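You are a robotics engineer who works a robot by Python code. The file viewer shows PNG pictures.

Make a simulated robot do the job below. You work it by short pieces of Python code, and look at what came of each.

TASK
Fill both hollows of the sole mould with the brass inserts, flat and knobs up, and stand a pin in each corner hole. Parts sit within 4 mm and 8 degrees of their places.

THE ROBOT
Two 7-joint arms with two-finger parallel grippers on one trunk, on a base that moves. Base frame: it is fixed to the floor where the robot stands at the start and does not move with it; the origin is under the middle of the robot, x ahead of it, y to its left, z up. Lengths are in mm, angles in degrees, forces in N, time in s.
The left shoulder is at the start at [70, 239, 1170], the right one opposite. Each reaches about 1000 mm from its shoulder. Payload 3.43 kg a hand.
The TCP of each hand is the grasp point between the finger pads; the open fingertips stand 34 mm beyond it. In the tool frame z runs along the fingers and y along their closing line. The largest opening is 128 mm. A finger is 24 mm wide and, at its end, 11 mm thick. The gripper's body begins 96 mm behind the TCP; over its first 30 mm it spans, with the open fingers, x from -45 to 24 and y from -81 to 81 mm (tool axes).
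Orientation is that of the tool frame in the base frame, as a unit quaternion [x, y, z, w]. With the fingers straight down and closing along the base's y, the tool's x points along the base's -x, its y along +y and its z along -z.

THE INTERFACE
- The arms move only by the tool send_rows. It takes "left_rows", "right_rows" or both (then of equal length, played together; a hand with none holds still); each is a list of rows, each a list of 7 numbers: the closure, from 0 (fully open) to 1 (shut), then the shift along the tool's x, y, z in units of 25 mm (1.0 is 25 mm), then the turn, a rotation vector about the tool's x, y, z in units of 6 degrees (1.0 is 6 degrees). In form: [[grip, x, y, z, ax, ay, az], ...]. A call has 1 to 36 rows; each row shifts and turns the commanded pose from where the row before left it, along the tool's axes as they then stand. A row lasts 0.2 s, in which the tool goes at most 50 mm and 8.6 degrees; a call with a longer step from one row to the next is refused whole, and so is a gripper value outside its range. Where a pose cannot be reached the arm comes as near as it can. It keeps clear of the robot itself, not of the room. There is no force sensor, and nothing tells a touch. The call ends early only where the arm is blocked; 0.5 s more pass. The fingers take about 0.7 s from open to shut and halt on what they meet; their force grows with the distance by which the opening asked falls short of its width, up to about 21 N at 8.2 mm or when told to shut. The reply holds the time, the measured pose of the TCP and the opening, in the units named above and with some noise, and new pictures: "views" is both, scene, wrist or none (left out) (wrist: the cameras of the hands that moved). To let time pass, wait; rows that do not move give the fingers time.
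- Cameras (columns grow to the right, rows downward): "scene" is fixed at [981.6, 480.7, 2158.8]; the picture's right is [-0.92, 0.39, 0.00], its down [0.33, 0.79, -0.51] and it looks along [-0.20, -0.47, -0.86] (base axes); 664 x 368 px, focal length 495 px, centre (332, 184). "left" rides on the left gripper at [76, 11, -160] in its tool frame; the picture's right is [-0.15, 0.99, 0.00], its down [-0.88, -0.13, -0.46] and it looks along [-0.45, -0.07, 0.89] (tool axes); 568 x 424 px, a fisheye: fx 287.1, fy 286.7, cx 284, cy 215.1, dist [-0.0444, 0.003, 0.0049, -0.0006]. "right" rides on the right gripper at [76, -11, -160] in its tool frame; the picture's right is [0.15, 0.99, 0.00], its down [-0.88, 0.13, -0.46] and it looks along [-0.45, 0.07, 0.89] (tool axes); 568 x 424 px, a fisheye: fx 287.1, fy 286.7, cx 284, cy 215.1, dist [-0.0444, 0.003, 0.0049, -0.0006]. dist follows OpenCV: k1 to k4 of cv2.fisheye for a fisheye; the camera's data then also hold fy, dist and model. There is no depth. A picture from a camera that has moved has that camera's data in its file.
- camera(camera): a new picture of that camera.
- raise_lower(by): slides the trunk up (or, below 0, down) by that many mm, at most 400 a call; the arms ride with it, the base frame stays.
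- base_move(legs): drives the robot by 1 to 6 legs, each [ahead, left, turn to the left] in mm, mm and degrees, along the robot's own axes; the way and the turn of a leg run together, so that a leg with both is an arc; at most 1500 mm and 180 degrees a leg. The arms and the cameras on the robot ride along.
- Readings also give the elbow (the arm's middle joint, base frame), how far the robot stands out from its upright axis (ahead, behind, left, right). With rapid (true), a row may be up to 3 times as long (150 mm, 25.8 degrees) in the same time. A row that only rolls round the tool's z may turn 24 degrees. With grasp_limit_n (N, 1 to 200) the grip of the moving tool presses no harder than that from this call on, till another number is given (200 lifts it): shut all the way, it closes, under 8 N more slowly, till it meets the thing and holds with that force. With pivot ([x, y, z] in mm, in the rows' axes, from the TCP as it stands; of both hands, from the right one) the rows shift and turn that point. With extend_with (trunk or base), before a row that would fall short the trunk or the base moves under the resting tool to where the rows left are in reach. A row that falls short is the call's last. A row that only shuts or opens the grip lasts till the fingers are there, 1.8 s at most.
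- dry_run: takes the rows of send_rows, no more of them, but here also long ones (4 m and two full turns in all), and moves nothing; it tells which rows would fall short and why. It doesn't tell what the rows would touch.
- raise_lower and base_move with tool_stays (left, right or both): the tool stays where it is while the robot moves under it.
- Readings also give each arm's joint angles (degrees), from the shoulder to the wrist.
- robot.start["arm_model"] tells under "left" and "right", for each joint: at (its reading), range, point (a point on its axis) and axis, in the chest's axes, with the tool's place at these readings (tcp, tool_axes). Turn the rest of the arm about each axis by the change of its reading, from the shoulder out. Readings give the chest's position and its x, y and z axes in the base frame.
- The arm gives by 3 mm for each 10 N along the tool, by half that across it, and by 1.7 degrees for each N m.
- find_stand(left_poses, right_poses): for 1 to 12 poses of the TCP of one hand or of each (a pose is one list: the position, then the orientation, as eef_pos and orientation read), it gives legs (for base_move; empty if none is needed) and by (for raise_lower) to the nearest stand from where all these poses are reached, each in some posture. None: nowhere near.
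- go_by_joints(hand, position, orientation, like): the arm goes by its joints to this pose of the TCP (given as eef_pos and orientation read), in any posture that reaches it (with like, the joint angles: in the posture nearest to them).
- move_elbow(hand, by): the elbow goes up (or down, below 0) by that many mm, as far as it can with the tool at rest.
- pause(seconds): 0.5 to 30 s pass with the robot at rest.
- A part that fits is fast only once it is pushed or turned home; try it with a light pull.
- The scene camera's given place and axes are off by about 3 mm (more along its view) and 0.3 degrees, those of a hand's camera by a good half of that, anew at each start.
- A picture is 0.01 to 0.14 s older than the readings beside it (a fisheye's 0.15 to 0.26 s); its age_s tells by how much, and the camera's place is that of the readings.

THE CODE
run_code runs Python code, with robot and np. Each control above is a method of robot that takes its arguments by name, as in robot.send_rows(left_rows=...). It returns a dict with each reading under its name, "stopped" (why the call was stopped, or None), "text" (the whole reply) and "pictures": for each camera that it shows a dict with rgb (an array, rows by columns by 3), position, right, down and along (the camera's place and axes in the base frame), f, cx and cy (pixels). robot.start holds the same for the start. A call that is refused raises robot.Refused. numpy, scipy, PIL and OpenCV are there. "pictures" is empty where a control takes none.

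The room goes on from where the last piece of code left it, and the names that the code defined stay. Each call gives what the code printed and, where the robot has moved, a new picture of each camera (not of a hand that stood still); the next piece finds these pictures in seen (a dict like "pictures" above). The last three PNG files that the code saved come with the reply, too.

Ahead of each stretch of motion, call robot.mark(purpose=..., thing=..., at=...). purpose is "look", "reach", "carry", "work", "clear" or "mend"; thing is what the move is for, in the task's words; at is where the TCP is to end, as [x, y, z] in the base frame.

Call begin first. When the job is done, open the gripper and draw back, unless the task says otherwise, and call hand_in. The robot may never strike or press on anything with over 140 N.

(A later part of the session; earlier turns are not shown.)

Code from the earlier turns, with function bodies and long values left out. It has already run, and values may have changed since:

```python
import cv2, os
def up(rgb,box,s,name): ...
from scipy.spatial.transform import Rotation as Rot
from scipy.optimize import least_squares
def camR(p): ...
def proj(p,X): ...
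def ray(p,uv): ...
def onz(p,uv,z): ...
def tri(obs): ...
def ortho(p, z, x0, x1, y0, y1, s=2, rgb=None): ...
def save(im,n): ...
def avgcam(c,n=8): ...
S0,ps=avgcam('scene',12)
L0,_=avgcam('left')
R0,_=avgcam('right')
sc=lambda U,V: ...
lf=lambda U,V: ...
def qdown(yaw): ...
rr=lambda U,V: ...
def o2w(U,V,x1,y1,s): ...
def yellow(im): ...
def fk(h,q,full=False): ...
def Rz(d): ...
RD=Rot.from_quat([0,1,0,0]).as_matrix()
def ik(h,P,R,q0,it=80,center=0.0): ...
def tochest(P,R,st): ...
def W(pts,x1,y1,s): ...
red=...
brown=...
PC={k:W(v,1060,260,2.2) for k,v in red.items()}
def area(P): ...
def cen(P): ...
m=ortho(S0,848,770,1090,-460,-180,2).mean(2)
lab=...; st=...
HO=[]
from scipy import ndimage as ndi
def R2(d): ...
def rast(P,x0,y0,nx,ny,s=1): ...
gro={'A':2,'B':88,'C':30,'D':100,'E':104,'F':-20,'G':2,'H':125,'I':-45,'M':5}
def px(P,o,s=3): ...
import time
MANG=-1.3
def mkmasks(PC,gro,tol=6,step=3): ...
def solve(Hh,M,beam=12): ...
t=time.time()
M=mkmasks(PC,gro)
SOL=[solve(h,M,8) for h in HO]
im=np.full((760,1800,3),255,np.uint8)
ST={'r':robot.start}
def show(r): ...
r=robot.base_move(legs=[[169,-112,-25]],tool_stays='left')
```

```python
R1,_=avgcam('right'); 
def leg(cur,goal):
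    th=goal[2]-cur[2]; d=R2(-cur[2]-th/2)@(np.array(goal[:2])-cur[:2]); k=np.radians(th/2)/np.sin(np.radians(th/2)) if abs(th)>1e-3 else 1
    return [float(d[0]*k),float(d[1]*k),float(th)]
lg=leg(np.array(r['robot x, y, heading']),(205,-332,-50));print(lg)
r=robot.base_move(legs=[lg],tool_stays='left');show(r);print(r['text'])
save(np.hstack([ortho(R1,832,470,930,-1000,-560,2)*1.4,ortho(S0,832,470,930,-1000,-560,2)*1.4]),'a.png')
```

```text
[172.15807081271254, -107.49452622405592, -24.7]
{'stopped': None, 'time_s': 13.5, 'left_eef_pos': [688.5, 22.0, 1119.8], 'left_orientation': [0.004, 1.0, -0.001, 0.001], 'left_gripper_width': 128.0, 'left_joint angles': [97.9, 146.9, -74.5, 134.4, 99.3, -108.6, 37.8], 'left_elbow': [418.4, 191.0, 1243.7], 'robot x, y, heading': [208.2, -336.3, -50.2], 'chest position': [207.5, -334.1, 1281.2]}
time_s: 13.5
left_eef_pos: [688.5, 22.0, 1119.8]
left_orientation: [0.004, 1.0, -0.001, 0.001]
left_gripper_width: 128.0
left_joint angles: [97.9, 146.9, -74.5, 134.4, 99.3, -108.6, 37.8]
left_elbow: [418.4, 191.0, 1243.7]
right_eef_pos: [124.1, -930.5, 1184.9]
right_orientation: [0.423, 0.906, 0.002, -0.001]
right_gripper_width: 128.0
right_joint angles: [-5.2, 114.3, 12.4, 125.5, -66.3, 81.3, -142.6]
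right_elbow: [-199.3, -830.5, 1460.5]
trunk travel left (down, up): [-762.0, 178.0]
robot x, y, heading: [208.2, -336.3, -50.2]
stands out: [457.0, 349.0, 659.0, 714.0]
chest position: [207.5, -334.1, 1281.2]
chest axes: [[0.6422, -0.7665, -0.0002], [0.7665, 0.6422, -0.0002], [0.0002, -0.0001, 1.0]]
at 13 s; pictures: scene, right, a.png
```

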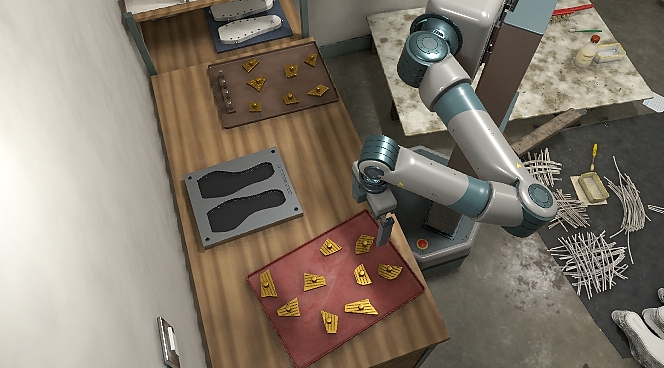

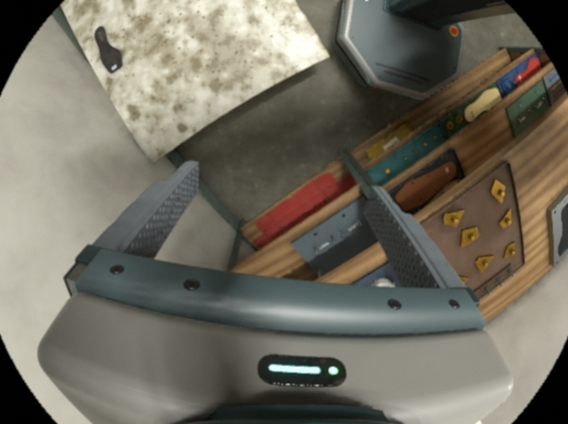

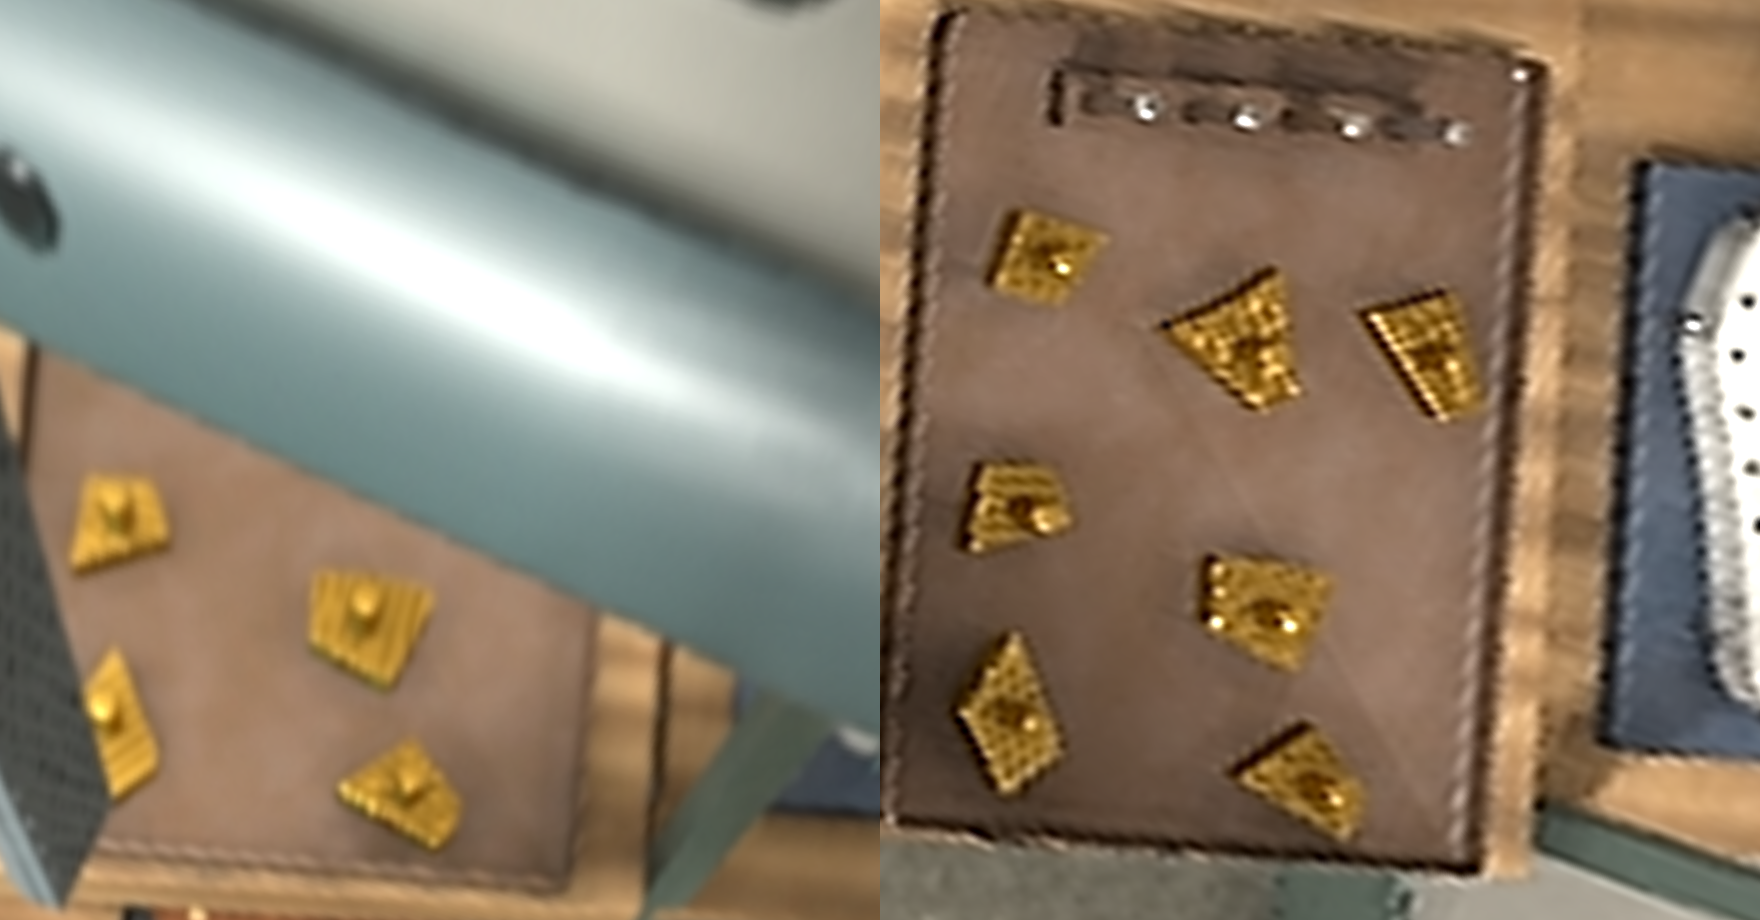

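```python
R2c,_=avgcam('right')
def pose(r=None):
    r=r or ST['r']; return np.array(r['left_eef_pos'],float),Rot.from_quat(r['left_orientation']).as_matrix()
def yawof(R): return np.degrees(np.arctan2(-R[1,0],-R[0,0]))
def clo(w): return float(np.clip(1-w/128,0,1))
CMD={'P':pose()[0],'R':pose()[1],'g':0.0,'yaw':yawof(pose()[1])}
def mkrows(way,yaw,g=None,vmax=42,wmax=8.0,yspan=(0,1),gspan=(0,1),rad=40,tilt=None,nmin=3,start=None):
    c=start or CMD
    pts=[c['P']]+[np.array(w,float) for w in way]
    dense=[pts[0]]
    for i in range(1,len(pts)-1):
        a,b,d=pts[i-1],pts[i],pts[i+1]; r1=min(rad,np.linalg.norm(b-a)*0.5); r2=min(rad,np.linalg.norm(d-b)*0.5)
        p=b+(a-b)/np.linalg.norm(a-b)*r1; q=b+(d-b)/np.linalg.norm(d-b)*r2
        dense+=[(1-t)**2*p+2*t*(1-t)*b+t*t*q for t in np.linspace(0,1,12)]
    dense.append(pts[-1]); dense=np.array(dense); s=np.r_[0,np.cumsum(np.linalg.norm(np.diff(dense,axis=0),axis=1)+1e-9)]
    T0=Rot.from_matrix((Rz(c['yaw'])@RD).T@c['R']).as_rotvec(); T1=np.zeros(3) if tilt is None else np.radians(tilt)
    g1=c['g'] if g is None else g
    def ease(u,a=0.22):
        u=np.clip(u,0,1);v=1/(1-a)
        return np.where(u<a,v*u*u/(2*a),np.where(u>1-a,1-v*(1-u)**2/(2*a),v*(u-a/2)))
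    for n in range(nmin,200):
        u=np.arange(n+1)/n; d=ease(u)*s[-1]; P=np.stack([np.interp(d,s,dense[:,i]) for i in range(3)],1)
        f=ease((u-yspan[0])/(yspan[1]-yspan[0]),0.12); Y=c['yaw']+(yaw-c['yaw'])*f
        if np.diff(d).max()<=vmax and np.abs(np.diff(Y)).max()<=wmax and np.degrees(np.linalg.norm(T1-T0))*np.diff(f).max()<=2.5: break
    Rs=[Rz(y)@RD@Rot.from_rotvec(T0+(T1-T0)*k).as_matrix() for y,k in zip(Y,f)]
    G=c['g']+(g1-c['g'])*np.clip((u-gspan[0])/(gspan[1]-gspan[0]),0,1)
    rows=[[float(G[i])]+(Rs[i-1].T@(P[i]-P[i-1])/25).tolist()+(np.degrees(Rot.from_matrix(Rs[i-1].T@Rs[i]).as_rotvec())/6).tolist() for i in range(1,n+1)]
    return rows,{'P':P[-1],'R':Rs[-1],'g':g1,'yaw':yaw}
def go(way,yaw=None,g=None,dry=False,lim=None,**kw):
    yaw=CMD['yaw'] if yaw is None else yaw
    rows,end=mkrows(way,yaw,g,**kw)
    if dry: print(len(rows),robot.dry_run(left_rows=rows[:36])['text']); return
    for i in range(0,len(rows),36):
        r=robot.send_rows(left_rows=rows[i:i+36],**({'grasp_limit_n':lim} if lim else {})); ST['r']=r
        if r['stopped']: break
    P,R=pose()
    if r['stopped']:
        print('STOPPED',r['text']); CMD.update(P=P,R=R,g=end['g'],yaw=yaw+(yawof(R)-yaw+180)%360-180); raise RuntimeError('stopped')
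    CMD.update(end)
    print('t',r['time_s'],'n',len(rows),'P',P,'err',(P-end['P']).round(1),'rot err',np.degrees(Rot.from_matrix(R@end['R'].T).as_rotvec()).round(2),'w',r['left_gripper_width'],'q',r['left_joint angles'],'elb',r['left_elbow'])
    return r
go([(637,77,950)],-85,clo(36),dry=True)
```

```text
13 left hand would fall short: row 3, 4, 5, 6, 7, 8, 9, 10, 11, 12 (row 3: joint 2, 6 at its end (1 is at the shoulder); short by 15.0 mm and 6.0 degrees; another posture of the arm reaches the last pose; with extend_with the robot looks for a place from which the rows are in reach)
at 13 s; pictures: scene
```

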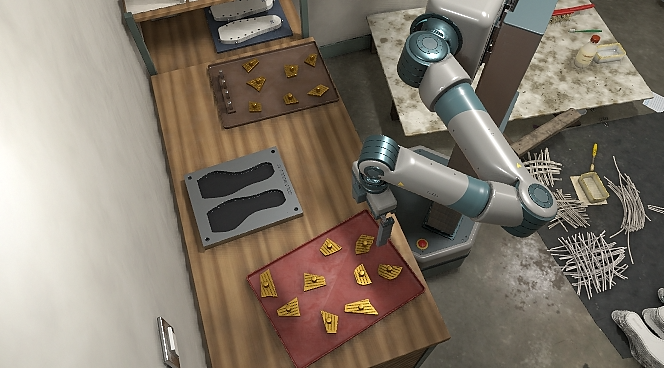

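```python
def chest(P,R):
    r=ST['r'];C=np.array(r['chest axes']).T; return C.T@(np.array(P)-r['chest position']),C.T@R
def postures(P,yaw,n=30):
    p,R=chest(P,Rz(yaw)@RD);out=[]
    rng=np.random.default_rng(0)
    for i in range(n):
        q0=np.array([50,120,-90,120,90,-50,0])+rng.normal(size=7)*25
        q,e,m=ik('left',p,R,q0,it=60)
        if e<1: out.append((round(m),np.round(q).tolist(),np.round(np.array(ST['r']['chest axes']).T@fk('left',q,True)[2][3]+ST['r']['chest position']).tolist()))
    return sorted(out,key=lambda o:o[2][2])
for P in[(637,77,1000),(637,77,950),(637,77,872)]:
    print(P); 
    for o in postures(P,-85,14): print('  ',o)
go([(690,30,1020),(637,77,950)],-85,clo(36),dry=True)
go([(690,30,960),(637,77,950)],-85,clo(36),dry=True)
go([(713,59,950)],-85,clo(36),dry=True)
```

```text
(637, 77, 1000)
   (0, [40.0, 147.0, -111.0, 134.0, 94.0, -27.0, -60.0], [485.0, 114.0, 1535.0])
   (1, [37.0, 146.0, -112.0, 134.0, 95.0, -23.0, -60.0], [502.0, 103.0, 1545.0])
   (4, [27.0, 143.0, -112.0, 134.0, 103.0, -12.0, -66.0], [552.0, 73.0, 1563.0])
   (10, [9.0, 137.0, -112.0, 134.0, 65.0, 7.0, -25.0], [638.0, 17.0, 1569.0])
   (9, [11.0, 138.0, -112.0, 134.0, 55.0, 5.0, -16.0], [629.0, 23.0, 1570.0])
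(637, 77, 950)
   (0, [59.0, 147.0, -116.0, 132.0, 81.0, -41.0, -52.0], [438.0, 169.0, 1442.0])
   (0, [59.0, 147.0, -116.0, 132.0, 81.0, -41.0, -52.0], [438.0, 169.0, 1443.0])
   (4, [50.0, 143.0, -117.0, 132.0, 80.0, -31.0, -49.0], [483.0, 149.0, 1478.0])
   (5, [47.0, 142.0, -118.0, 132.0, 80.0, -27.0, -48.0], [499.0, 142.0, 1488.0])
   (9, [37.0, 138.0, -118.0, 132.0, 77.0, -17.0, -42.0], [549.0, 116.0, 1510.0])
   (12, [30.0, 135.0, -117.0, 132.0, 69.0, -10.0, -33.0], [584.0, 96.0, 1519.0])
   (12, [25.0, 134.0, -116.0, 132.0, 58.0, -7.0, -21.0], [603.0, 84.0, 1522.0])
   (12, [23.0, 133.0, -116.0, 132.0, 43.0, -5.0, -5.0], [614.0, 77.0, 1523.0])
(637, 77, 872)
   (0, [79.0, 147.0, -126.0, 127.0, 69.0, -51.0, -50.0], [411.0, 197.0, 1328.0])
   (0, [79.0, 147.0, -126.0, 127.0, 69.0, -51.0, -50.0], [411.0, 197.0, 1328.0])
   (0, [79.0, 147.0, -126.0, 127.0, 69.0, -51.0, -50.0], [411.0, 197.0, 1328.0])
   (0, [79.0, 147.0, -126.0, 127.0, 69.0, -51.0, -50.0], [411.0, 197.0, 1328.0])
   (0, [79.0, 147.0, -126.0, 127.0, 69.0, -51.0, -50.0], [411.0, 197.0, 1328.0])
   (1, [77.0, 146.0, -127.0, 127.0, 69.0, -50.0, -50.0], [417.0, 196.0, 1335.0])
   (1, [77.0, 146.0, -127.0, 127.0, 69.0, -49.0, -49.0], [418.0, 196.0, 1337.0])
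   (9, [65.0, 138.0, -129.0, 127.0, 67.0, -35.0, -41.0], [486.0, 183.0, 1391.0])
   (15, [54.0, 132.0, -129.0, 127.0, 60.0, -24.0, -30.0], [543.0, 162.0, 1422.0])
   (15, [53.0, 132.0, -129.0, 127.0, 59.0, -23.0, -28.0], [549.0, 160.0, 1424.0])
   (16, [52.0, 131.0, -129.0, 127.0, 59.0, -23.0, -27.0], [552.0, 158.0, 1425.0])
   (17, [45.0, 128.0, -128.0, 127.0, 48.0, -17.0, -14.0], [589.0, 140.0, 1437.0])
   (17, [43.0, 127.0, -128.0, 127.0, 45.0, -16.0, -11.0], [596.0, 137.0, 1438.0])
   (17, [37.0, 124.0, -126.0, 127.0, 28.0, -12.0, 8.0], [624.0, 121.0, 1443.0])
13 left hand would fall short: row 4, 5, 6, 7, 8, 9, 10, 11, 12 (row 4: joint 2, 6 at its end (1 is at the shoulder); short by 20.0 mm and 7.0 degrees; another posture of the arm reaches the last pose; with extend_with the robot looks for a place from which the rows are in reach)
13 left hand would fall short: row 4, 5, 6, 7, 8, 9, 10, 11, 12 (row 4: joint 2, 6 at its end (1 is at the shoulder); short by 23.0 mm and 7.0 degrees; another posture of the arm reaches the last pose; with extend_with the robot looks for a place from which the rows are in reach)
13 left hand would fall short: row 4, 5, 6, 7, 8, 9, 10, 11, 12 (row 4: joint 2, 6 at its end (1 is at the shoulder); short by 9.0 mm and 4.0 degrees; another posture of the arm reaches the last pose; with extend_with the robot looks for a place from which the rows are in reach)
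at 13 s; pictures: scene
```

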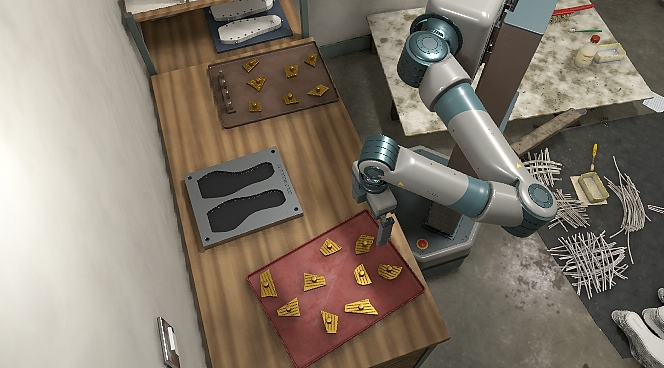

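```python
def world(q):
    r=ST['r'];C=np.array(r['chest axes']).T; P,R,pts,_=fk('left',q,True); return C@P+r['chest position'],C@R,pts@C.T+r['chest position']
p,R=chest((640,75,985),Rz(-85)@RD); qg,e,m=ik('left',p,R,[38,140,-114,133,80,-20,-45]); print(qg.round(),e,m)
q0=np.array(ST['r']['left_joint angles'])
for u in np.linspace(0,1,6):
    P,R,pts=world(q0+(qg-q0)*u); print(P.round(),R[:,2].round(2),pts[3].round())
```

```text
[  33.  142. -113.  133.   91.  -18.  -55.] 0.10576885170063514 4.7890146867658245
[ 686.   27. 1119.] [ 0. -0. -1.] [ 416.  198. 1241.]
[ 705.    9. 1086.] [-0.01 -0.02 -1.  ] [ 424.  199. 1314.]
[ 707.    4. 1048.] [-0.02 -0.04 -1.  ] [ 441.  188. 1383.]
[ 695.   15. 1013.] [-0.03 -0.04 -1.  ] [ 465.  167. 1445.]
[671.  40. 990.] [-0.02 -0.03 -1.  ] [ 497.  136. 1499.]
[640.  75. 985.] [ 0.  0. -1.] [ 535.   97. 1542.]
at 13 s; pictures: none, as the robot has not moved
```

```python
robot.mark(purpose='reach',thing='brass insert (left heel)',at=[637,77,872])
r=robot.go_by_joints(hand='left',position=[640,75,985],orientation=qdown(-85),like=[30,140,-113,133,80,-14,-45]);show(r)
CMD.update(P=np.array([640,75,985.]),R=Rz(-85)@RD,yaw=-85)
V={}
def snap(n,N=4):
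    p,_=avgcam('left',N); p['tcp'],p['Rt']=pose(); p['w']=ST['r']['left_gripper_width']; V[n]=p; return p
L0['tcp'],L0['Rt']=pose(robot.start);V['start']=L0
p=snap('I0'); print(p['position'],p['_std'],p['Rt'].T@(p['position']-p['tcp']),L0['Rt'].T@(L0['position']-L0['tcp']))
up(p['rgb'].astype(np.uint8),(0,0,568,320),3,'a.png')
```

```text
{'stopped': None, 'time_s': 19.3, 'left_eef_pos': [639.9, 74.9, 985.1], 'left_orientation': [0.676, 0.737, 0.001, -0.002], 'left_gripper_width': 128.0, 'left_joint angles': [7.3, 133.9, -112.2, 133.0, 83.6, 8.8, -43.9], 'left_elbow': [658.4, 13.0, 1553.2], 'robot x, y, heading': [208.2, -336.2, -50.2], 'chest position': [208.9, -334.7, 1282.3]}
[ 644.3  152.8 1144.8] [0. 0. 0.] [  77.91690446   10.90088547 -159.3800072 ] [  75.9          12.32257568 -161.27567742]
at 19 s; pictures: scene, left, a.png
```

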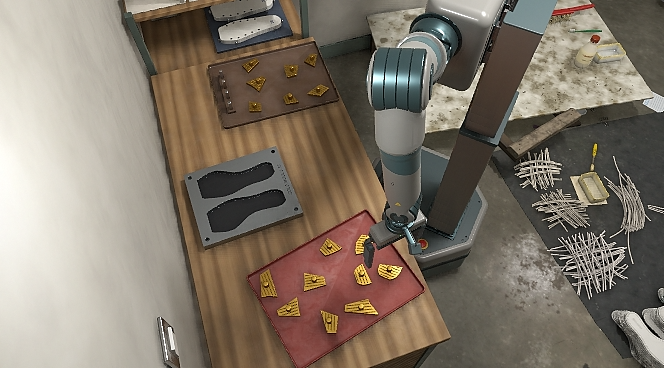

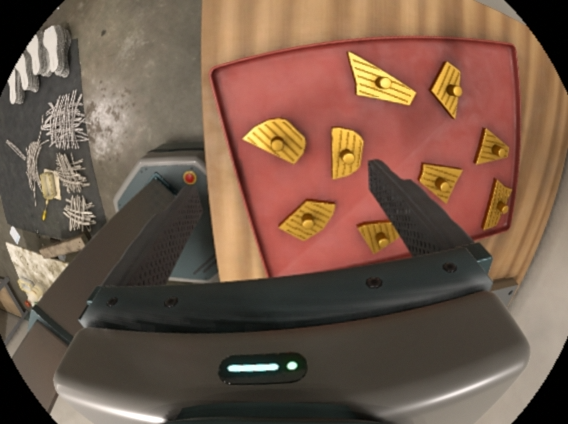

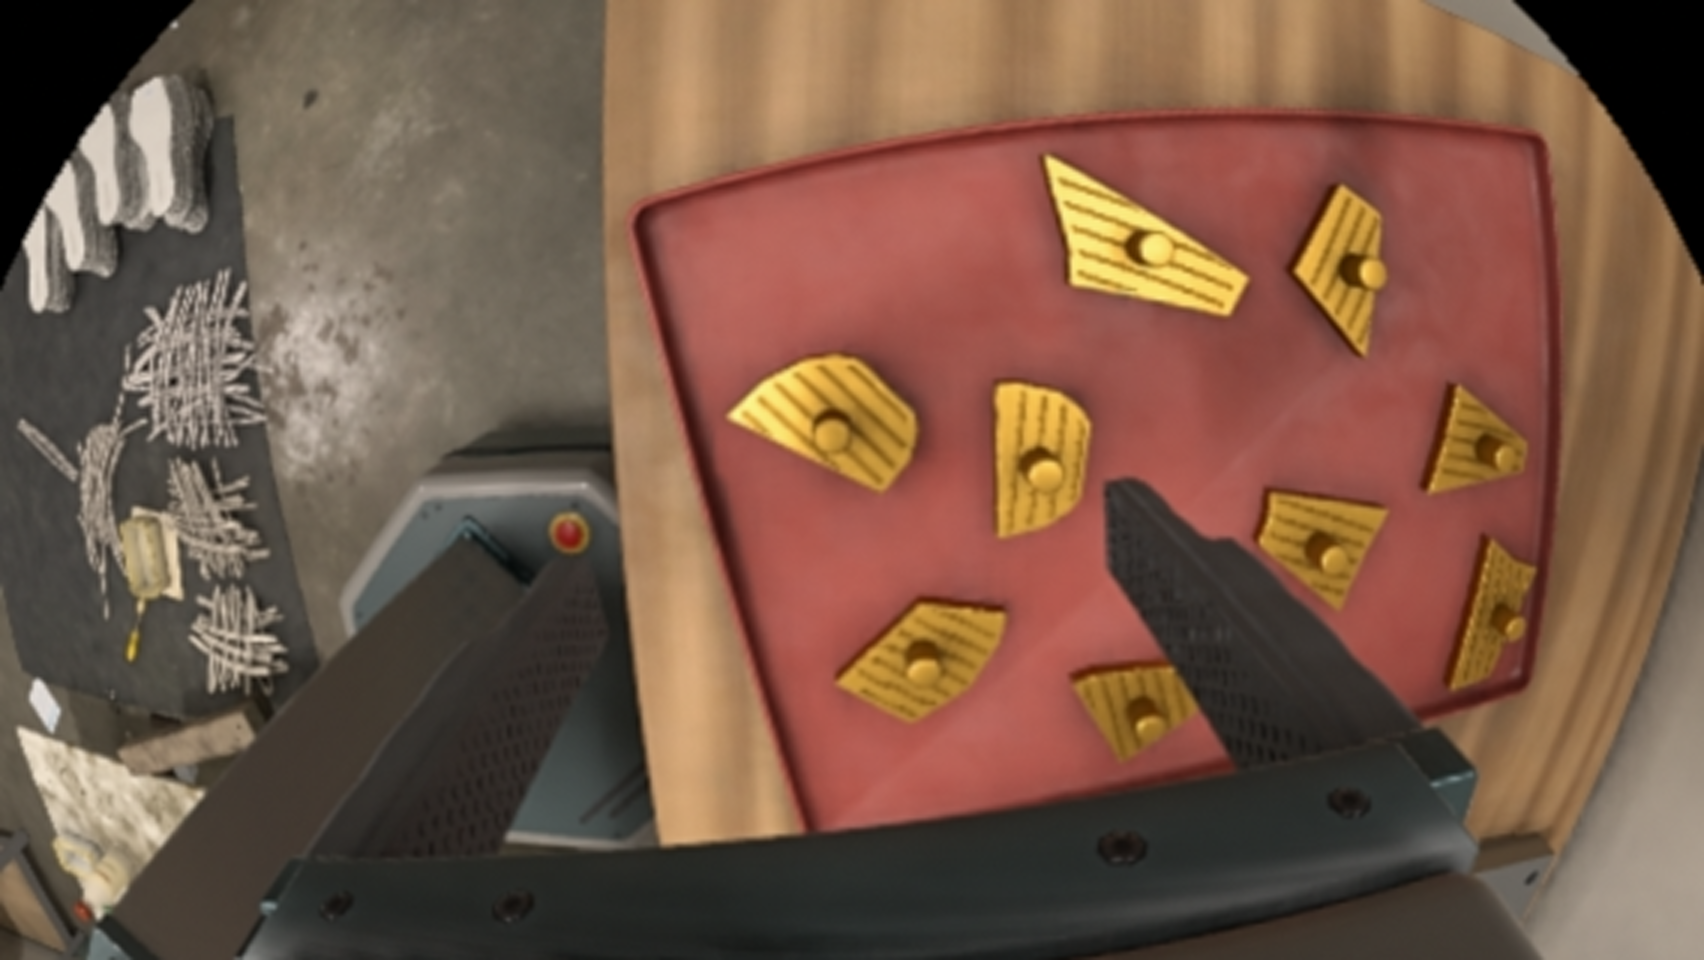

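```python
np.set_printoptions(suppress=True,precision=3,linewidth=200)
import json,glob
for n,p in V.items():
    print(n,p['Rt'].T@(p['position']-p['tcp']),(camR(p)@p['Rt']).ravel())
print(ST['r']['text'])
for f in sorted(glob.glob('pics/*left.json'))[-8:]+sorted(glob.glob('pics/*left.json'))[:3]: print(f,open(f).read()[:300])
for nm,p,P,q in[('R0',R0,robot.start['right_eef_pos'],robot.start['right_orientation']),('R1',R1,[310.4,-721.1,1185.9],[0.22,0.976,0.001,-0.001]),('R2',R2c,[124.1,-930.5,1184.9],[0.423,0.906,0.002,-0.001])]:
    Rt=Rot.from_quat(q).as_matrix();print(nm,Rt.T@(p['position']-P),(camR(p)@Rt).ravel())
print(world(ST['r']['left_joint angles'])[:2])
```

```text
start [  75.9     12.323 -161.276] [-0.145  0.989  0.001 -0.88  -0.129 -0.457 -0.452 -0.067  0.89 ]
I0 [  77.917   10.901 -159.38 ] [-0.146  0.989 -0.003 -0.88  -0.132 -0.456 -0.452 -0.064  0.89 ]
time_s: 19.3
left_eef_pos: [639.9, 74.9, 985.1]
left_orientation: [0.676, 0.737, 0.001, -0.002]
left_gripper_width: 128.0
left_joint angles: [7.3, 133.9, -112.2, 133.0, 83.6, 8.8, -43.9]
left_elbow: [658.4, 13.0, 1553.2]
right_eef_pos: [122.8, -929.9, 1186.2]
right_orientation: [0.423, 0.906, 0.002, -0.001]
right_gripper_width: 128.0
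right_joint angles: [-5.2, 114.3, 12.4, 125.5, -66.3, 81.2, -142.6]
right_elbow: [-199.3, -830.5, 1460.5]
trunk travel left (down, up): [-762.0, 178.0]
robot x, y, heading: [208.2, -336.2, -50.2]
stands out: [458.0, 299.0, 670.0, 714.0]
chest position: [208.9, -334.7, 1282.3]
chest axes: [[0.6423, -0.7665, -0.001], [0.7665, 0.6423, -0.0001], [0.0007, -0.0007, 1.0]]
pics/053_left.json {"position": [612.6, 34.4, 1280.7], "right": [0.1542, 0.9881, -0.0003], "down": [0.8786, -0.137, 0.4576], "along": [0.4521, -0.0708, -0.8892], "f": 287.1, "cx": 284.0, "cy": 215.1, "fy": 286.7, "dist": [-0.0444, 0.003, 0.0049, -0.0006], "model": "fisheye", "age_s": 0.237}
pics/063_left.json {"position": [612.6, 34.4, 1280.7], "right": [0.1542, 0.9881, -0.0003], "down": [0.8786, -0.137, 0.4576], "along": [0.4521, -0.0708, -0.8892], "f": 287.1, "cx": 284.0, "cy": 215.1, "fy": 286.7, "dist": [-0.0444, 0.003, 0.0049, -0.0006], "model": "fisheye", "age_s": 0.237}
pics/067_left.json {"position": [612.6, 34.4, 1280.7], "right": [0.1542, 0.9881, -0.0003], "down": [0.8786, -0.137, 0.4576], "along": [0.4521, -0.0708, -0.8892], "f": 287.1, "cx": 284.0, "cy": 215.1, "fy": 286.7, "dist": [-0.0444, 0.003, 0.0049, -0.0006], "model": "fisheye", "age_s": 0.237}
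pics/069_left.json {"position": [644.3, 152.8, 1144.8], "right": [0.9981, -0.0605, 0.0012], "down": [-0.0545, -0.89, 0.4528], "along": [-0.0263, -0.452, -0.8916], "f": 287.1, "cx": 284.0, "cy": 215.1, "fy": 286.7, "dist": [-0.0444, 0.003, 0.0049, -0.0006], "model": "fisheye", "age_s": 0.227}
pics/070_left.json {"position": [644.3, 152.8, 1144.8], "right": [0.9981, -0.0605, 0.0012], "down": [-0.0545, -0.89, 0.4528], "along": [-0.0263, -0.452, -0.8916], "f": 287.1, "cx": 284.0, "cy": 215.1, "fy": 286.7, "dist": [-0.0444, 0.003, 0.0049, -0.0006], "model": "fisheye", "age_s": 0.227}
pics/071_left.json {"position": [644.3, 152.8, 1144.8], "right": [0.9981, -0.0605, 0.0012], "down": [-0.0545, -0.89, 0.4528], "along": [-0.0263, -0.452, -0.8916], "f": 287.1, "cx": 284.0, "cy": 215.1, "fy": 286.7, "dist": [-0.0444, 0.003, 0.0049, -0.0006], "model": "fisheye", "age_s": 0.227}
pics/072_left.json {"position": [644.3, 152.8, 1144.8], "right": [0.9981, -0.0605, 0.0012], "down": [-0.0545, -0.89, 0.4528], "along": [-0.0263, -0.452, -0.8916], "f": 287.1, "cx": 284.0, "cy": 215.1, "fy": 286.7, "dist": [-0.0444, 0.003, 0.0049, -0.0006], "model": "fisheye", "age_s": 0.227}
pics/073_left.json {"position": [644.3, 152.8, 1144.8], "right": [0.9981, -0.0605, 0.0012], "down": [-0.0545, -0.89, 0.4528], "along": [-0.0263, -0.452, -0.8916], "f": 287.1, "cx": 284.0, "cy": 215.1, "fy": 286.7, "dist": [-0.0444, 0.003, 0.0049, -0.0006], "model": "fisheye", "age_s": 0.227}
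pics/000_left.json {"position": [613.6, 36.8, 1281.3], "right": [0.1449, 0.9895, 0.0012], "down": [0.8803, -0.1294, 0.4563], "along": [0.4516, -0.0651, -0.8898], "f": 287.1, "cx": 284.0, "cy": 215.1, "fy": 286.7, "dist": [-0.0444, 0.003, 0.0049, -0.0006], "model": "fisheye", "age_s": 0.245}
pics/001_left.json {"position": [613.6, 36.8, 1281.3], "right": [0.1449, 0.9895, 0.0012], "down": [0.8803, -0.1294, 0.4563], "along": [0.4516, -0.0651, -0.8898], "f": 287.1, "cx": 284.0, "cy": 215.1, "fy": 286.7, "dist": [-0.0444, 0.003, 0.0049, -0.0006], "model": "fisheye", "age_s": 0.245}
pics/014_left.json {"position": [613.6, 36.8, 1281.3], "right": [0.1449, 0.9895, 0.0012], "down": [0.8803, -0.1294, 0.4563], "along": [0.4516, -0.0651, -0.8898], "f": 287.1, "cx": 284.0, "cy": 215.1, "fy": 286.7, "dist": [-0.0444, 0.003, 0.0049, -0.0006], "model": "fisheye", "age_s": 0.245}
R0 [  75.342  -11.23  -159.673] [ 0.146  0.989  0.001 -0.881  0.13  -0.455 -0.45   0.066  0.891]
R1 [  76.187  -12.404 -159.437] [ 0.147  0.989  0.    -0.881  0.131 -0.455 -0.45   0.067  0.89 ]
R2 [  77.078   -9.301 -160.957] [ 0.147  0.989  0.    -0.88   0.131 -0.456 -0.451  0.067  0.89 ]
(array([638.921,  78.6  , 984.96 ]), array([[-0.086,  0.996,  0.001],
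       [ 0.996,  0.086, -0.002],
       [-0.002,  0.001, -1.   ]]))
at 19 s; pictures: none, as the robot has not moved
```

```python
a=V['start'];b=V['I0']
ia=lambda U,Vv:np.array([(U+.5)/3-.5,(Vv+.5)/3-.5]); il=lambda U,Vv:np.array([180+(U+.5)/4-.5,35+(Vv+.5)/4-.5])
print('knob tops')
for n,u,v in[('I',(538,221),(831,433)),('G',(516,421),(1045,475)),('H',(297,333),(923,670)),('E',(735,497),(1156,249)),('C',(743,707),(1373,274)),('D',(466,728),(1332,558)),('F',(258,580),(1149,727)),('B',(594,893),(1506,457))]:
    print(n,tri([(a,il(*u)),(b,ia(*v))]))
print('corners')
for n,u,v in[('I',(543,123),(727,416)),('I',(475,268),(882,492)),('G',(436,385),(1000,539)),('G',(593,367),(997,381)),('E',(803,398),(1043,153)),('E',(712,590),(1250,278)),('H',(256,246),(836,681)),('D',(513,781),(1387,507)),('C',(659,720),(1365,356))]:
    print(n,tri([(a,il(*u)),(b,ia(*v))]))
save(np.hstack([ortho(a,834,590,800,-60,190,3.6),ortho(b,834,590,800,-60,190,3.6)]),'a.png')
```

```text
knob tops
I (array([633.368,  81.762, 827.58 ]), [array([ 0.1, -0.8]), array([1.1, 0.2])])
G (array([713.898,  62.346, 829.668]), [array([-0.1, -0.4]), array([0.6, 0. ])])
H (array([664.289, -17.395, 834.517]), [array([-0. , -0.7]), array([0.9, 0.1])])
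E (array([759.244, 151.891, 824.514]), [array([0. , 0.1]), array([-0.2,  0. ])])
C (array([857.369, 151.086, 830.122]), [array([0.2, 0.4]), array([-0.6,  0.2])])
D (array([848.065,  24.678, 831.556]), [array([0., 0.]), array([-0.,  0.])])
F (array([764.007, -51.446, 836.96 ]), [array([-0. , -0.1]), array([0.1, 0. ])])
B (array([946.919,  75.671, 833.281]), [array([0.4, 0.5]), array([-0.7,  0.2])])
corners
I (array([593.589,  89.986, 820.449]), [array([ 0.2, -0.7]), array([1. , 0.3])])
I (array([650.738,  54.94 , 819.23 ]), [array([ 0. , -0.3]), array([0.5, 0.1])])
G (array([697.366,  32.637, 818.691]), [array([-0. , -0.1]), array([0.1, 0. ])])
G (array([697.729,  97.479, 816.291]), [array([-0. , -0.4]), array([0.6, 0. ])])
E (array([720.774, 189.705, 809.027]), [array([-0.1, -0.6]), array([0.8, 0. ])])
E (array([806.323, 142.587, 811.08 ]), [array([0.1, 0.3]), array([-0.4,  0.1])])
H (array([627.364, -29.539, 818.121]), [array([ 0. , -0.7]), array([0.9, 0.1])])
D (array([888.92 ,  42.685, 813.301]), [array([0. , 0.1]), array([-0.1,  0. ])])
C (array([865.72 , 113.715, 814.948]), [array([0., 0.]), array([-0.1,  0. ])])
at 19 s; pictures: a.png
```

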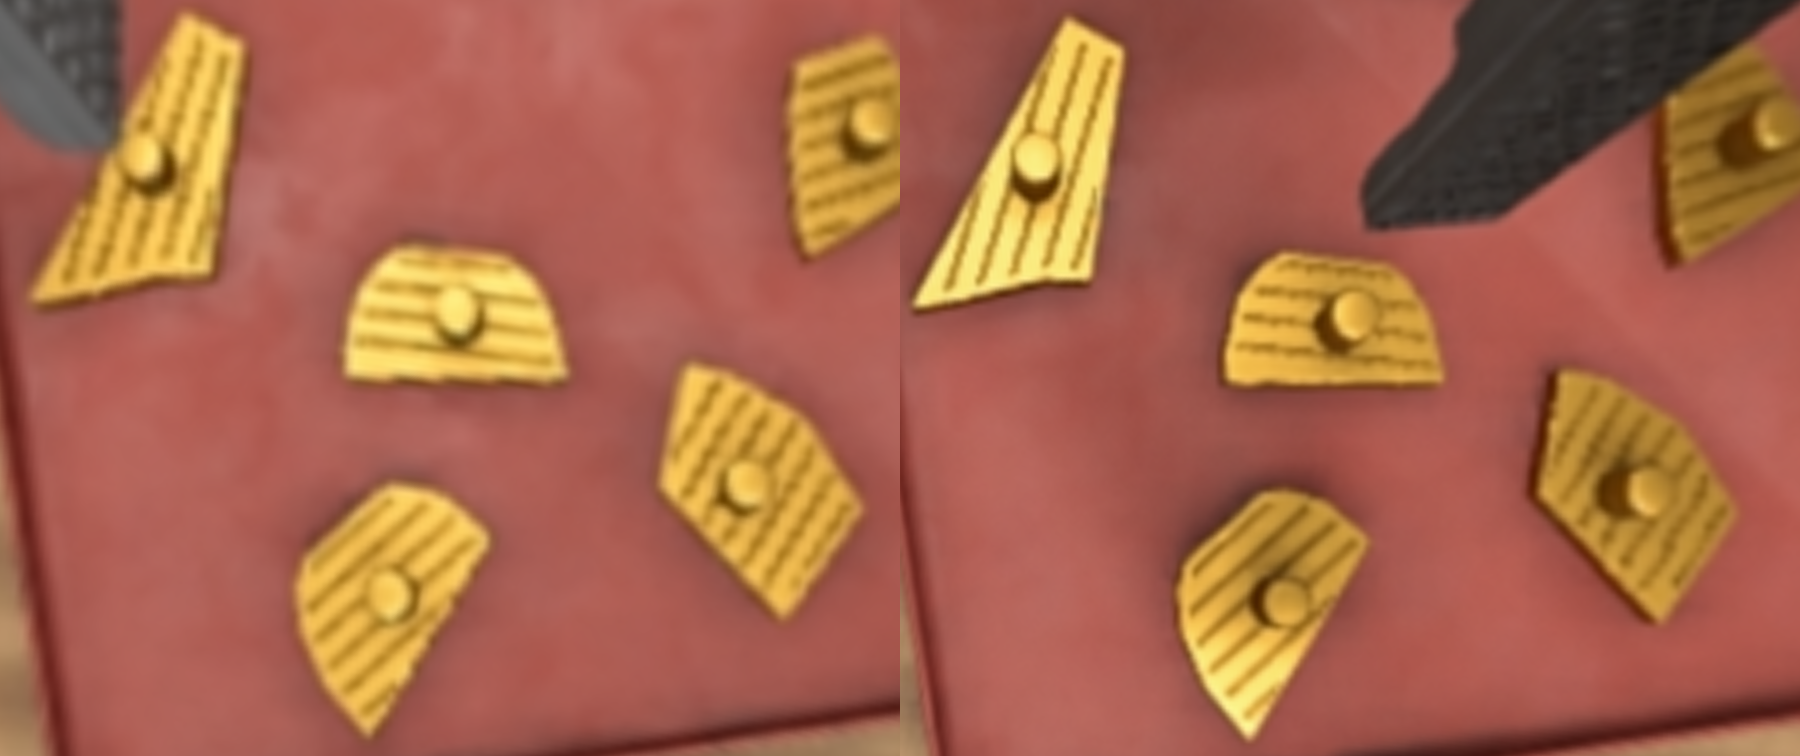

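```python
def samp(img,uv):
    sh=uv.shape[:-1]; u=uv.reshape(-1,2)
    return ndi.map_coordinates(img,[u[:,1],u[:,0]],order=3,mode='nearest',prefilter=False).reshape(sh)
def chan(p,w):
    key=('ch',tuple(np.round(w,3)))
    if key not in p: p[key]=ndi.spline_filter(p['rgb']@np.array(w,float),3)
    return p[key]
def corr(p,x):
    q={k:v for k,v in p.items()}; R=camR(p)@Rot.from_rotvec(np.radians(x[3:6])).as_matrix().T
    q['position']=p['position']+x[:3]; q['right'],q['down'],q['along']=R; return q
def X3(P,z): P=np.asarray(P,float); return np.concatenate([P,np.broadcast_to(z,P.shape[:-1])[...,None]],-1)
# gripper mask in the left camera
GC=np.array([76,11,-160.])
def gripmask(p,pad=2.5):
    m=np.zeros((424,568),np.uint8)
    cv2.fillPoly(m,[np.array([[0,330],[70,310],[98,283],[200,280],[300,271],[400,255],[478,238],[500,255],[568,290],[568,424],[0,424]],np.int32)],1)
    Rt=p['Rt']; w=p['w']/2
    for s in(-1,1):
        for (z0,z1,t0,t1) in[(36,0,12,18),(0,-40,22,26),(-40,-96,28,32)]:
            pts=np.array([[x,s*(w+d),z] for x in(-12-pad,12+pad) for z,t in((z0,t0),(z1,t1)) for d in(-pad,t+pad)])
            uv=proj(p,p['position']+(pts-GC)@Rt.T); cv2.fillConvexPoly(m,cv2.convexHull(np.round(uv).astype(np.int32)),1)
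    yy,xx=np.mgrid[:424,:568]; m[np.hypot(xx-284,yy-215)>300]=1; m[:2]=1;m[:,:2]=1;m[:,-2:]=1
    return m
def edgepts(p,P,z,w,rng=3.0,step=2.5,end=2.5,ming=6,mask=None,knob=None,sign=-1,extra=None):
    img=chan(p,w);out=[];n=len(P);d=np.arange(-rng,rng+1e-6,0.1)
    for i in range(n):
        a,b=P[i],P[(i+1)%n];L=np.linalg.norm(b-a);e=(b-a)/L;nr=np.array([e[1],-e[0]])
        en=min(end,L*0.3); ts=np.linspace(en,L-en,max(2,int((L-2*en)/step)+1))
        G=a+e*(ts[:,None,None,None]+np.linspace(-step/2,step/2,5)[None,:,None,None]*0.8)+nr*d[None,None,:,None]
        uv=proj(p,X3(G,z)); prof=samp(img,uv).mean(1); g=sign*ndi.gaussian_filter1d(prof,3,axis=1,order=1,mode='nearest')*10
        for k,t in enumerate(ts):
            j=np.argmax(g[k]*np.exp(-0.5*(d/rng/1.2)**2)); 
            while 0<j<len(d)-1 and max(g[k,j-1],g[k,j+1])>g[k,j]: j+=1 if g[k,j+1]>g[k,j-1] else -1
            if j<2 or j>len(d)-3 or g[k,j]<ming: continue
            dj=d[j]+0.1*0.5*(g[k,j-1]-g[k,j+1])/(g[k,j-1]-2*g[k,j]+g[k,j+1]-1e-9)
            q=a+e*t+nr*dj; u=proj(p,X3(q,z))
            if not(3<u[0]<p['rgb'].shape[1]-4 and 3<u[1]<p['rgb'].shape[0]-4): continue
            if mask is not None and mask[int(round(u[1])),int(round(u[0]))]: continue
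            if knob is not None:
                kt=onz(p,proj(p,X3(knob,z+KH)),z)[:2]; v=kt-knob; s=np.clip((q-knob)@v/(v@v+1e-9),0,1)
                if np.linalg.norm(q-knob-s*v)<10: continue
            res=np.linalg.norm(proj(p,X3(q+nr,z))-u)
            out.append((i,u[0],u[1],res,g[k,j]))
    return np.array(out).reshape(-1,5)
def edist(P,idx,Q):
    a=P[idx];b=P[(idx+1)%len(P)];e=b-a;e=e/np.linalg.norm(e,axis=1,keepdims=True); return (Q[:,0]-a[:,0])*e[:,1]-(Q[:,1]-a[:,1])*e[:,0]
KH=15
WR=(0,1,-0.34);WB=(0,1,-0.77)
ZR=816
for k in red:
    src,z0=(S0,838) if k=='A' else (V['start'],834)
    PC[k]=onz(src,proj(src,X3(W(red[k],1060,260,2.2),z0)),ZR)[:,:2]
    if area(PC[k])<0: PC[k]=PC[k][::-1]
for p in V.values(): p['mask']=gripmask(p)
def draw(p,z,x0,x1,y0,y1,s,polys,gain=1,pts=None):
    im=np.clip(ortho(p,z,x0,x1,y0,y1,s)*gain,0,255).astype(np.uint8).copy()
    f=lambda P:np.round((np.c_[(y1-P[:,1])*s,(x1-P[:,0])*s]-0.5)*16).astype(np.int32)
    for P in polys: cv2.polylines(im,[f(P)],True,(0,255,255),1,cv2.LINE_AA,4)
    if pts is not None:
        for q in f(pts): cv2.circle(im,tuple(q.tolist()),20,(0,0,255),-1,cv2.LINE_AA,4)
    return im
save(np.hstack([draw(V['I0'],ZR,580,1020,-100,210,2.6,[PC[k] for k in red]),draw(S0,ZR,580,1020,-100,210,2.6,[PC[k] for k in red])]),'a.png')
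save(np.hstack([p['rgb']*(1-0.5*p['mask'][...,None]) for p in V.values()]),'b.png')
```

```text
Traceback (most recent call last):
  File "code20", line 55, in <module>
    for p in V.values(): p['mask']=gripmask(p)
                                   ~~~~~~~~^^^
  File "code20", line 18, in gripmask
    Rt=p['Rt']; w=p['w']/2
                  ~^^^^^
KeyError: 'w'
at 19 s; pictures: none, as the robot has not moved
```

```python
V['start']['w']=128
for p in V.values(): p['mask']=gripmask(p)
def draw(p,z,x0,x1,y0,y1,s,polys,gain=1,pts=None):
    im=np.clip(ortho(p,z,x0,x1,y0,y1,s)*gain,0,255).astype(np.uint8).copy()
    f=lambda P:np.round((np.c_[(y1-P[:,1])*s,(x1-P[:,0])*s]-0.5)*16).astype(np.int32)
    for P in polys: cv2.polylines(im,[f(P)],True,(0,255,255),1,cv2.LINE_AA,4)
    if pts is not None:
        for q in f(pts): cv2.circle(im,tuple(q.tolist()),20,(0,0,255),-1,cv2.LINE_AA,4)
    return im
save(np.hstack([draw(V['I0'],ZR,580,1020,-100,210,2.6,[PC[k] for k in red]),draw(S0,ZR,580,1020,-100,210,2.6,[PC[k] for k in red])]),'a.png')
save(np.hstack([p['rgb']*(1-0.5*p['mask'][...,None]) for p in V.values()]),'b.png')
```

```text
at 19 s; pictures: a.png, b.png
```

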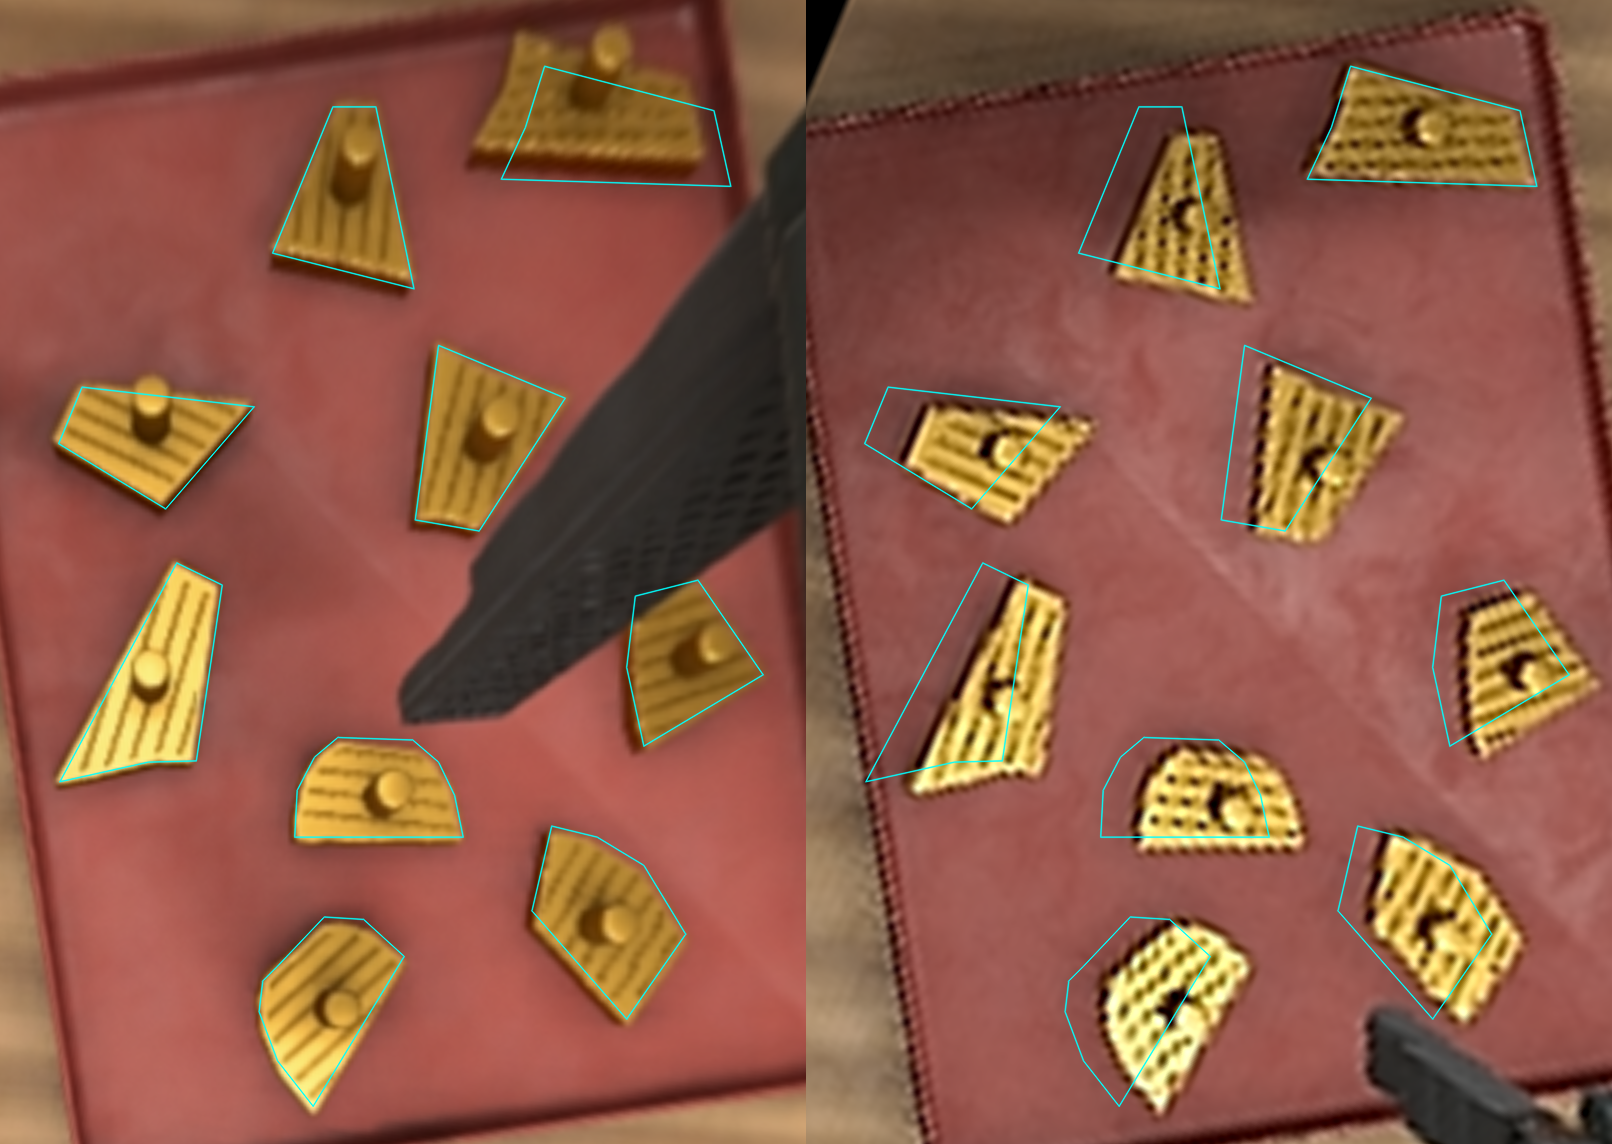

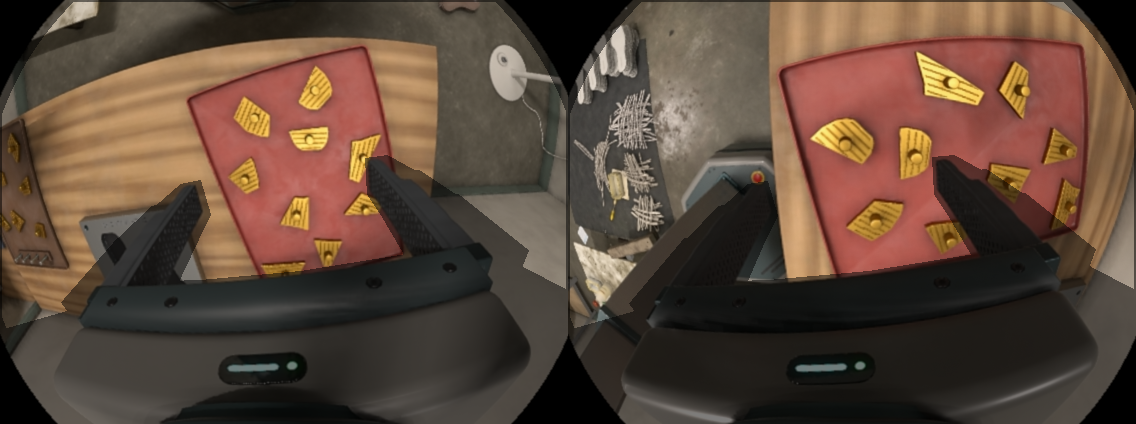

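```python
V['scene']=S0; S0['mask']=None
XC={n:np.zeros(6) for n in V}; MC=np.zeros(6)   # per view corrections, shared mount correction (tool frame)
XC['scene'][3:]=[0.5,-0.25,0]
def cv(n,xc=None,mc=None):
    p=V[n];x=(XC[n] if xc is None else xc).copy();mc=MC if mc is None else mc
    if n.startswith('scene'): return corr(p,XC['scene'] if xc is None else xc)
    if not n.startswith('R_'): x=x+np.r_[p['Rt']@mc[:3],p['Rt']@mc[3:]]
    return corr(p,x)
def prep(n):
    for w in(WR,WB): chan(V[n],w)
for n in V: prep(n)
PC['A']=np.array([[1020-40/2.6,210-520/2.6],[1020-78/2.6,210-688/2.6],[1020-155/2.6,210-705/2.6],[1020-152/2.6,210-472/2.6],[1020-100/2.6,210-500/2.6]])
if area(PC['A'])<0: PC['A']=PC['A'][::-1]
KN={k:cen(PC[k]) for k in PC}
ZZ={'red':816.,'brown':816.}
grp=lambda k:'red' if k in red else 'brown'
USE={n:list(red) for n in V}
def collect(rng,USE):
    obs=[]
    for n,ks in USE.items():
        p=cv(n)
        for k in ks:
            E=edgepts(p,PC[k],ZZ[grp(k)],WR if k in red else WB,rng=rng*(1.4 if n=='scene' else 1),mask=p['mask'],knob=KN[k],ming=4)
            if len(E): obs.append((n,k,E))
    return obs
def bundle(obs,freez=True):
    global MC
    ks=sorted({o[1] for o in obs});ns=sorted({o[0] for o in obs})
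    x0=np.r_[ZZ['red'],ZZ['brown'],MC,np.concatenate([XC[n] for n in ns]),np.concatenate([PC[k].ravel() for k in ks])]
    iv={n:8+6*i for i,n in enumerate(ns)};ip={};j=8+6*len(ns)
    for k in ks: ip[k]=j;j+=PC[k].size
    from scipy.sparse import lil_matrix
    nres=sum(len(o[2]) for o in obs); sp=lil_matrix((nres+len(x0),len(x0)));j=0
    for n,k,E in obs:
        sp[j:j+len(E),:8]=1;sp[j:j+len(E),iv[n]:iv[n]+6]=1;sp[j:j+len(E),ip[k]:ip[k]+PC[k].size]=1;j+=len(E)
    for i in range(len(x0)): sp[nres+i,i]=1
    sig=np.r_[30,30,[1.7]*3,[0.17]*3,np.concatenate([[3,3,5,.3,.3,.3] if n=='scene' else ([2,2,2,.2,.2,.2] if n.startswith('R_') else [.8,.8,.8,.09,.09,.09]) for n in ns]),np.full(len(x0)-8-6*len(ns),6.)]
    mu=x0.copy();mu[2:8+6*len(ns)]=0
    def f(x):
        cams={n:cv(n,x[iv[n]:iv[n]+6],x[2:8]) for n in ns};out=[]
        for n,k,E in obs:
            Q=onz(cams[n],E[:,1:3],x[0 if k in red else 1])[:,:2]
            r=edist(x[ip[k]:ip[k]+PC[k].size].reshape(-1,2),E[:,0].astype(int),Q)*E[:,3]/0.6
            out.append(r/(1+(r/0.7)**2)**0.35)
        return np.r_[np.concatenate(out),(x-mu)/sig]
    s=least_squares(f,x0,jac_sparsity=sp,max_nfev=15,x_scale=np.minimum(sig,1),tr_options={'atol':1e-10,'btol':1e-10});x=s.x
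    ZZ['red'],ZZ['brown']=x[:2];MC=x[2:8].copy()
    for n in ns: XC[n]=x[iv[n]:iv[n]+6].copy()
    for k in ks: PC[k]=x[ip[k]:ip[k]+PC[k].size].reshape(-1,2).copy();KN[k]=cen(PC[k])
    print('cost',round(s.cost),'n',nres,'z',x[:2].round(2),'MC',MC.round(2))
t=time.time()
for rng in(4,3,2,1.5):
    obs=collect(rng,USE);bundle(obs)
print({n:XC[n].round(2) for n in XC},time.time()-t)
save(np.hstack([draw(cv(n),ZZ['red'],580,1020,-100,210,2.2,[PC[k] for k in red]) for n in('I0','start','scene')]),'a.png')
```

```text
cost 116 n 1810 z [826.59 816.  ] MC [-0.72  2.69  1.12  0.08 -0.27 -0.07]
cost 84 n 1770 z [829.84 816.  ] MC [-1.06  2.9   0.53  0.07 -0.24 -0.08]
cost 78 n 1756 z [831.08 816.  ] MC [-0.9   2.86  0.26  0.06 -0.23 -0.08]
cost 71 n 1753 z [831.6 816. ] MC [-0.74  2.78  0.15  0.05 -0.22 -0.09]
{'start': array([-0.27, -0.02, -0.52, -0.02, -0.01,  0.02]), 'I0': array([ 0.67, -0.38,  0.48, -0.06, -0.01,  0.01]), 'scene': array([-0.01,  2.02,  1.36,  0.3 , -0.08, -0.3 ])} 20.380717515945435
at 19 s; pictures: none, as the robot has not moved
```

```python
print(KN['I'])
go([(*KN['I'],910)],-85,clo(34),vmax=20,nmin=6)
p=snap('I1');p['mask']=gripmask(p);prep('I1');XC['I1']=np.zeros(6)
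print(p['Rt'].T@(p['position']-p['tcp']),(camR(p)@p['Rt']).ravel())
up(p['rgb'].astype(np.uint8),(180,90,400,300),5,'a.png')
```

```text
[637.435  85.827]
t 20.9 n 6 P [637.8  86.1 908.3] err [ 0.4  0.3 -1.7] rot err [ 0.07  0.25 -0.06] w 34.0 q [2.7, 120.0, -112.7, 127.9, 110.3, 17.8, -67.9] elb [719.3, 34.5, 1472.4]
[  77.117   12.397 -161.53 ] [-0.146  0.989  0.001 -0.881 -0.13  -0.455 -0.45  -0.067  0.89 ]
at 21 s; pictures: scene, left, a.png
```

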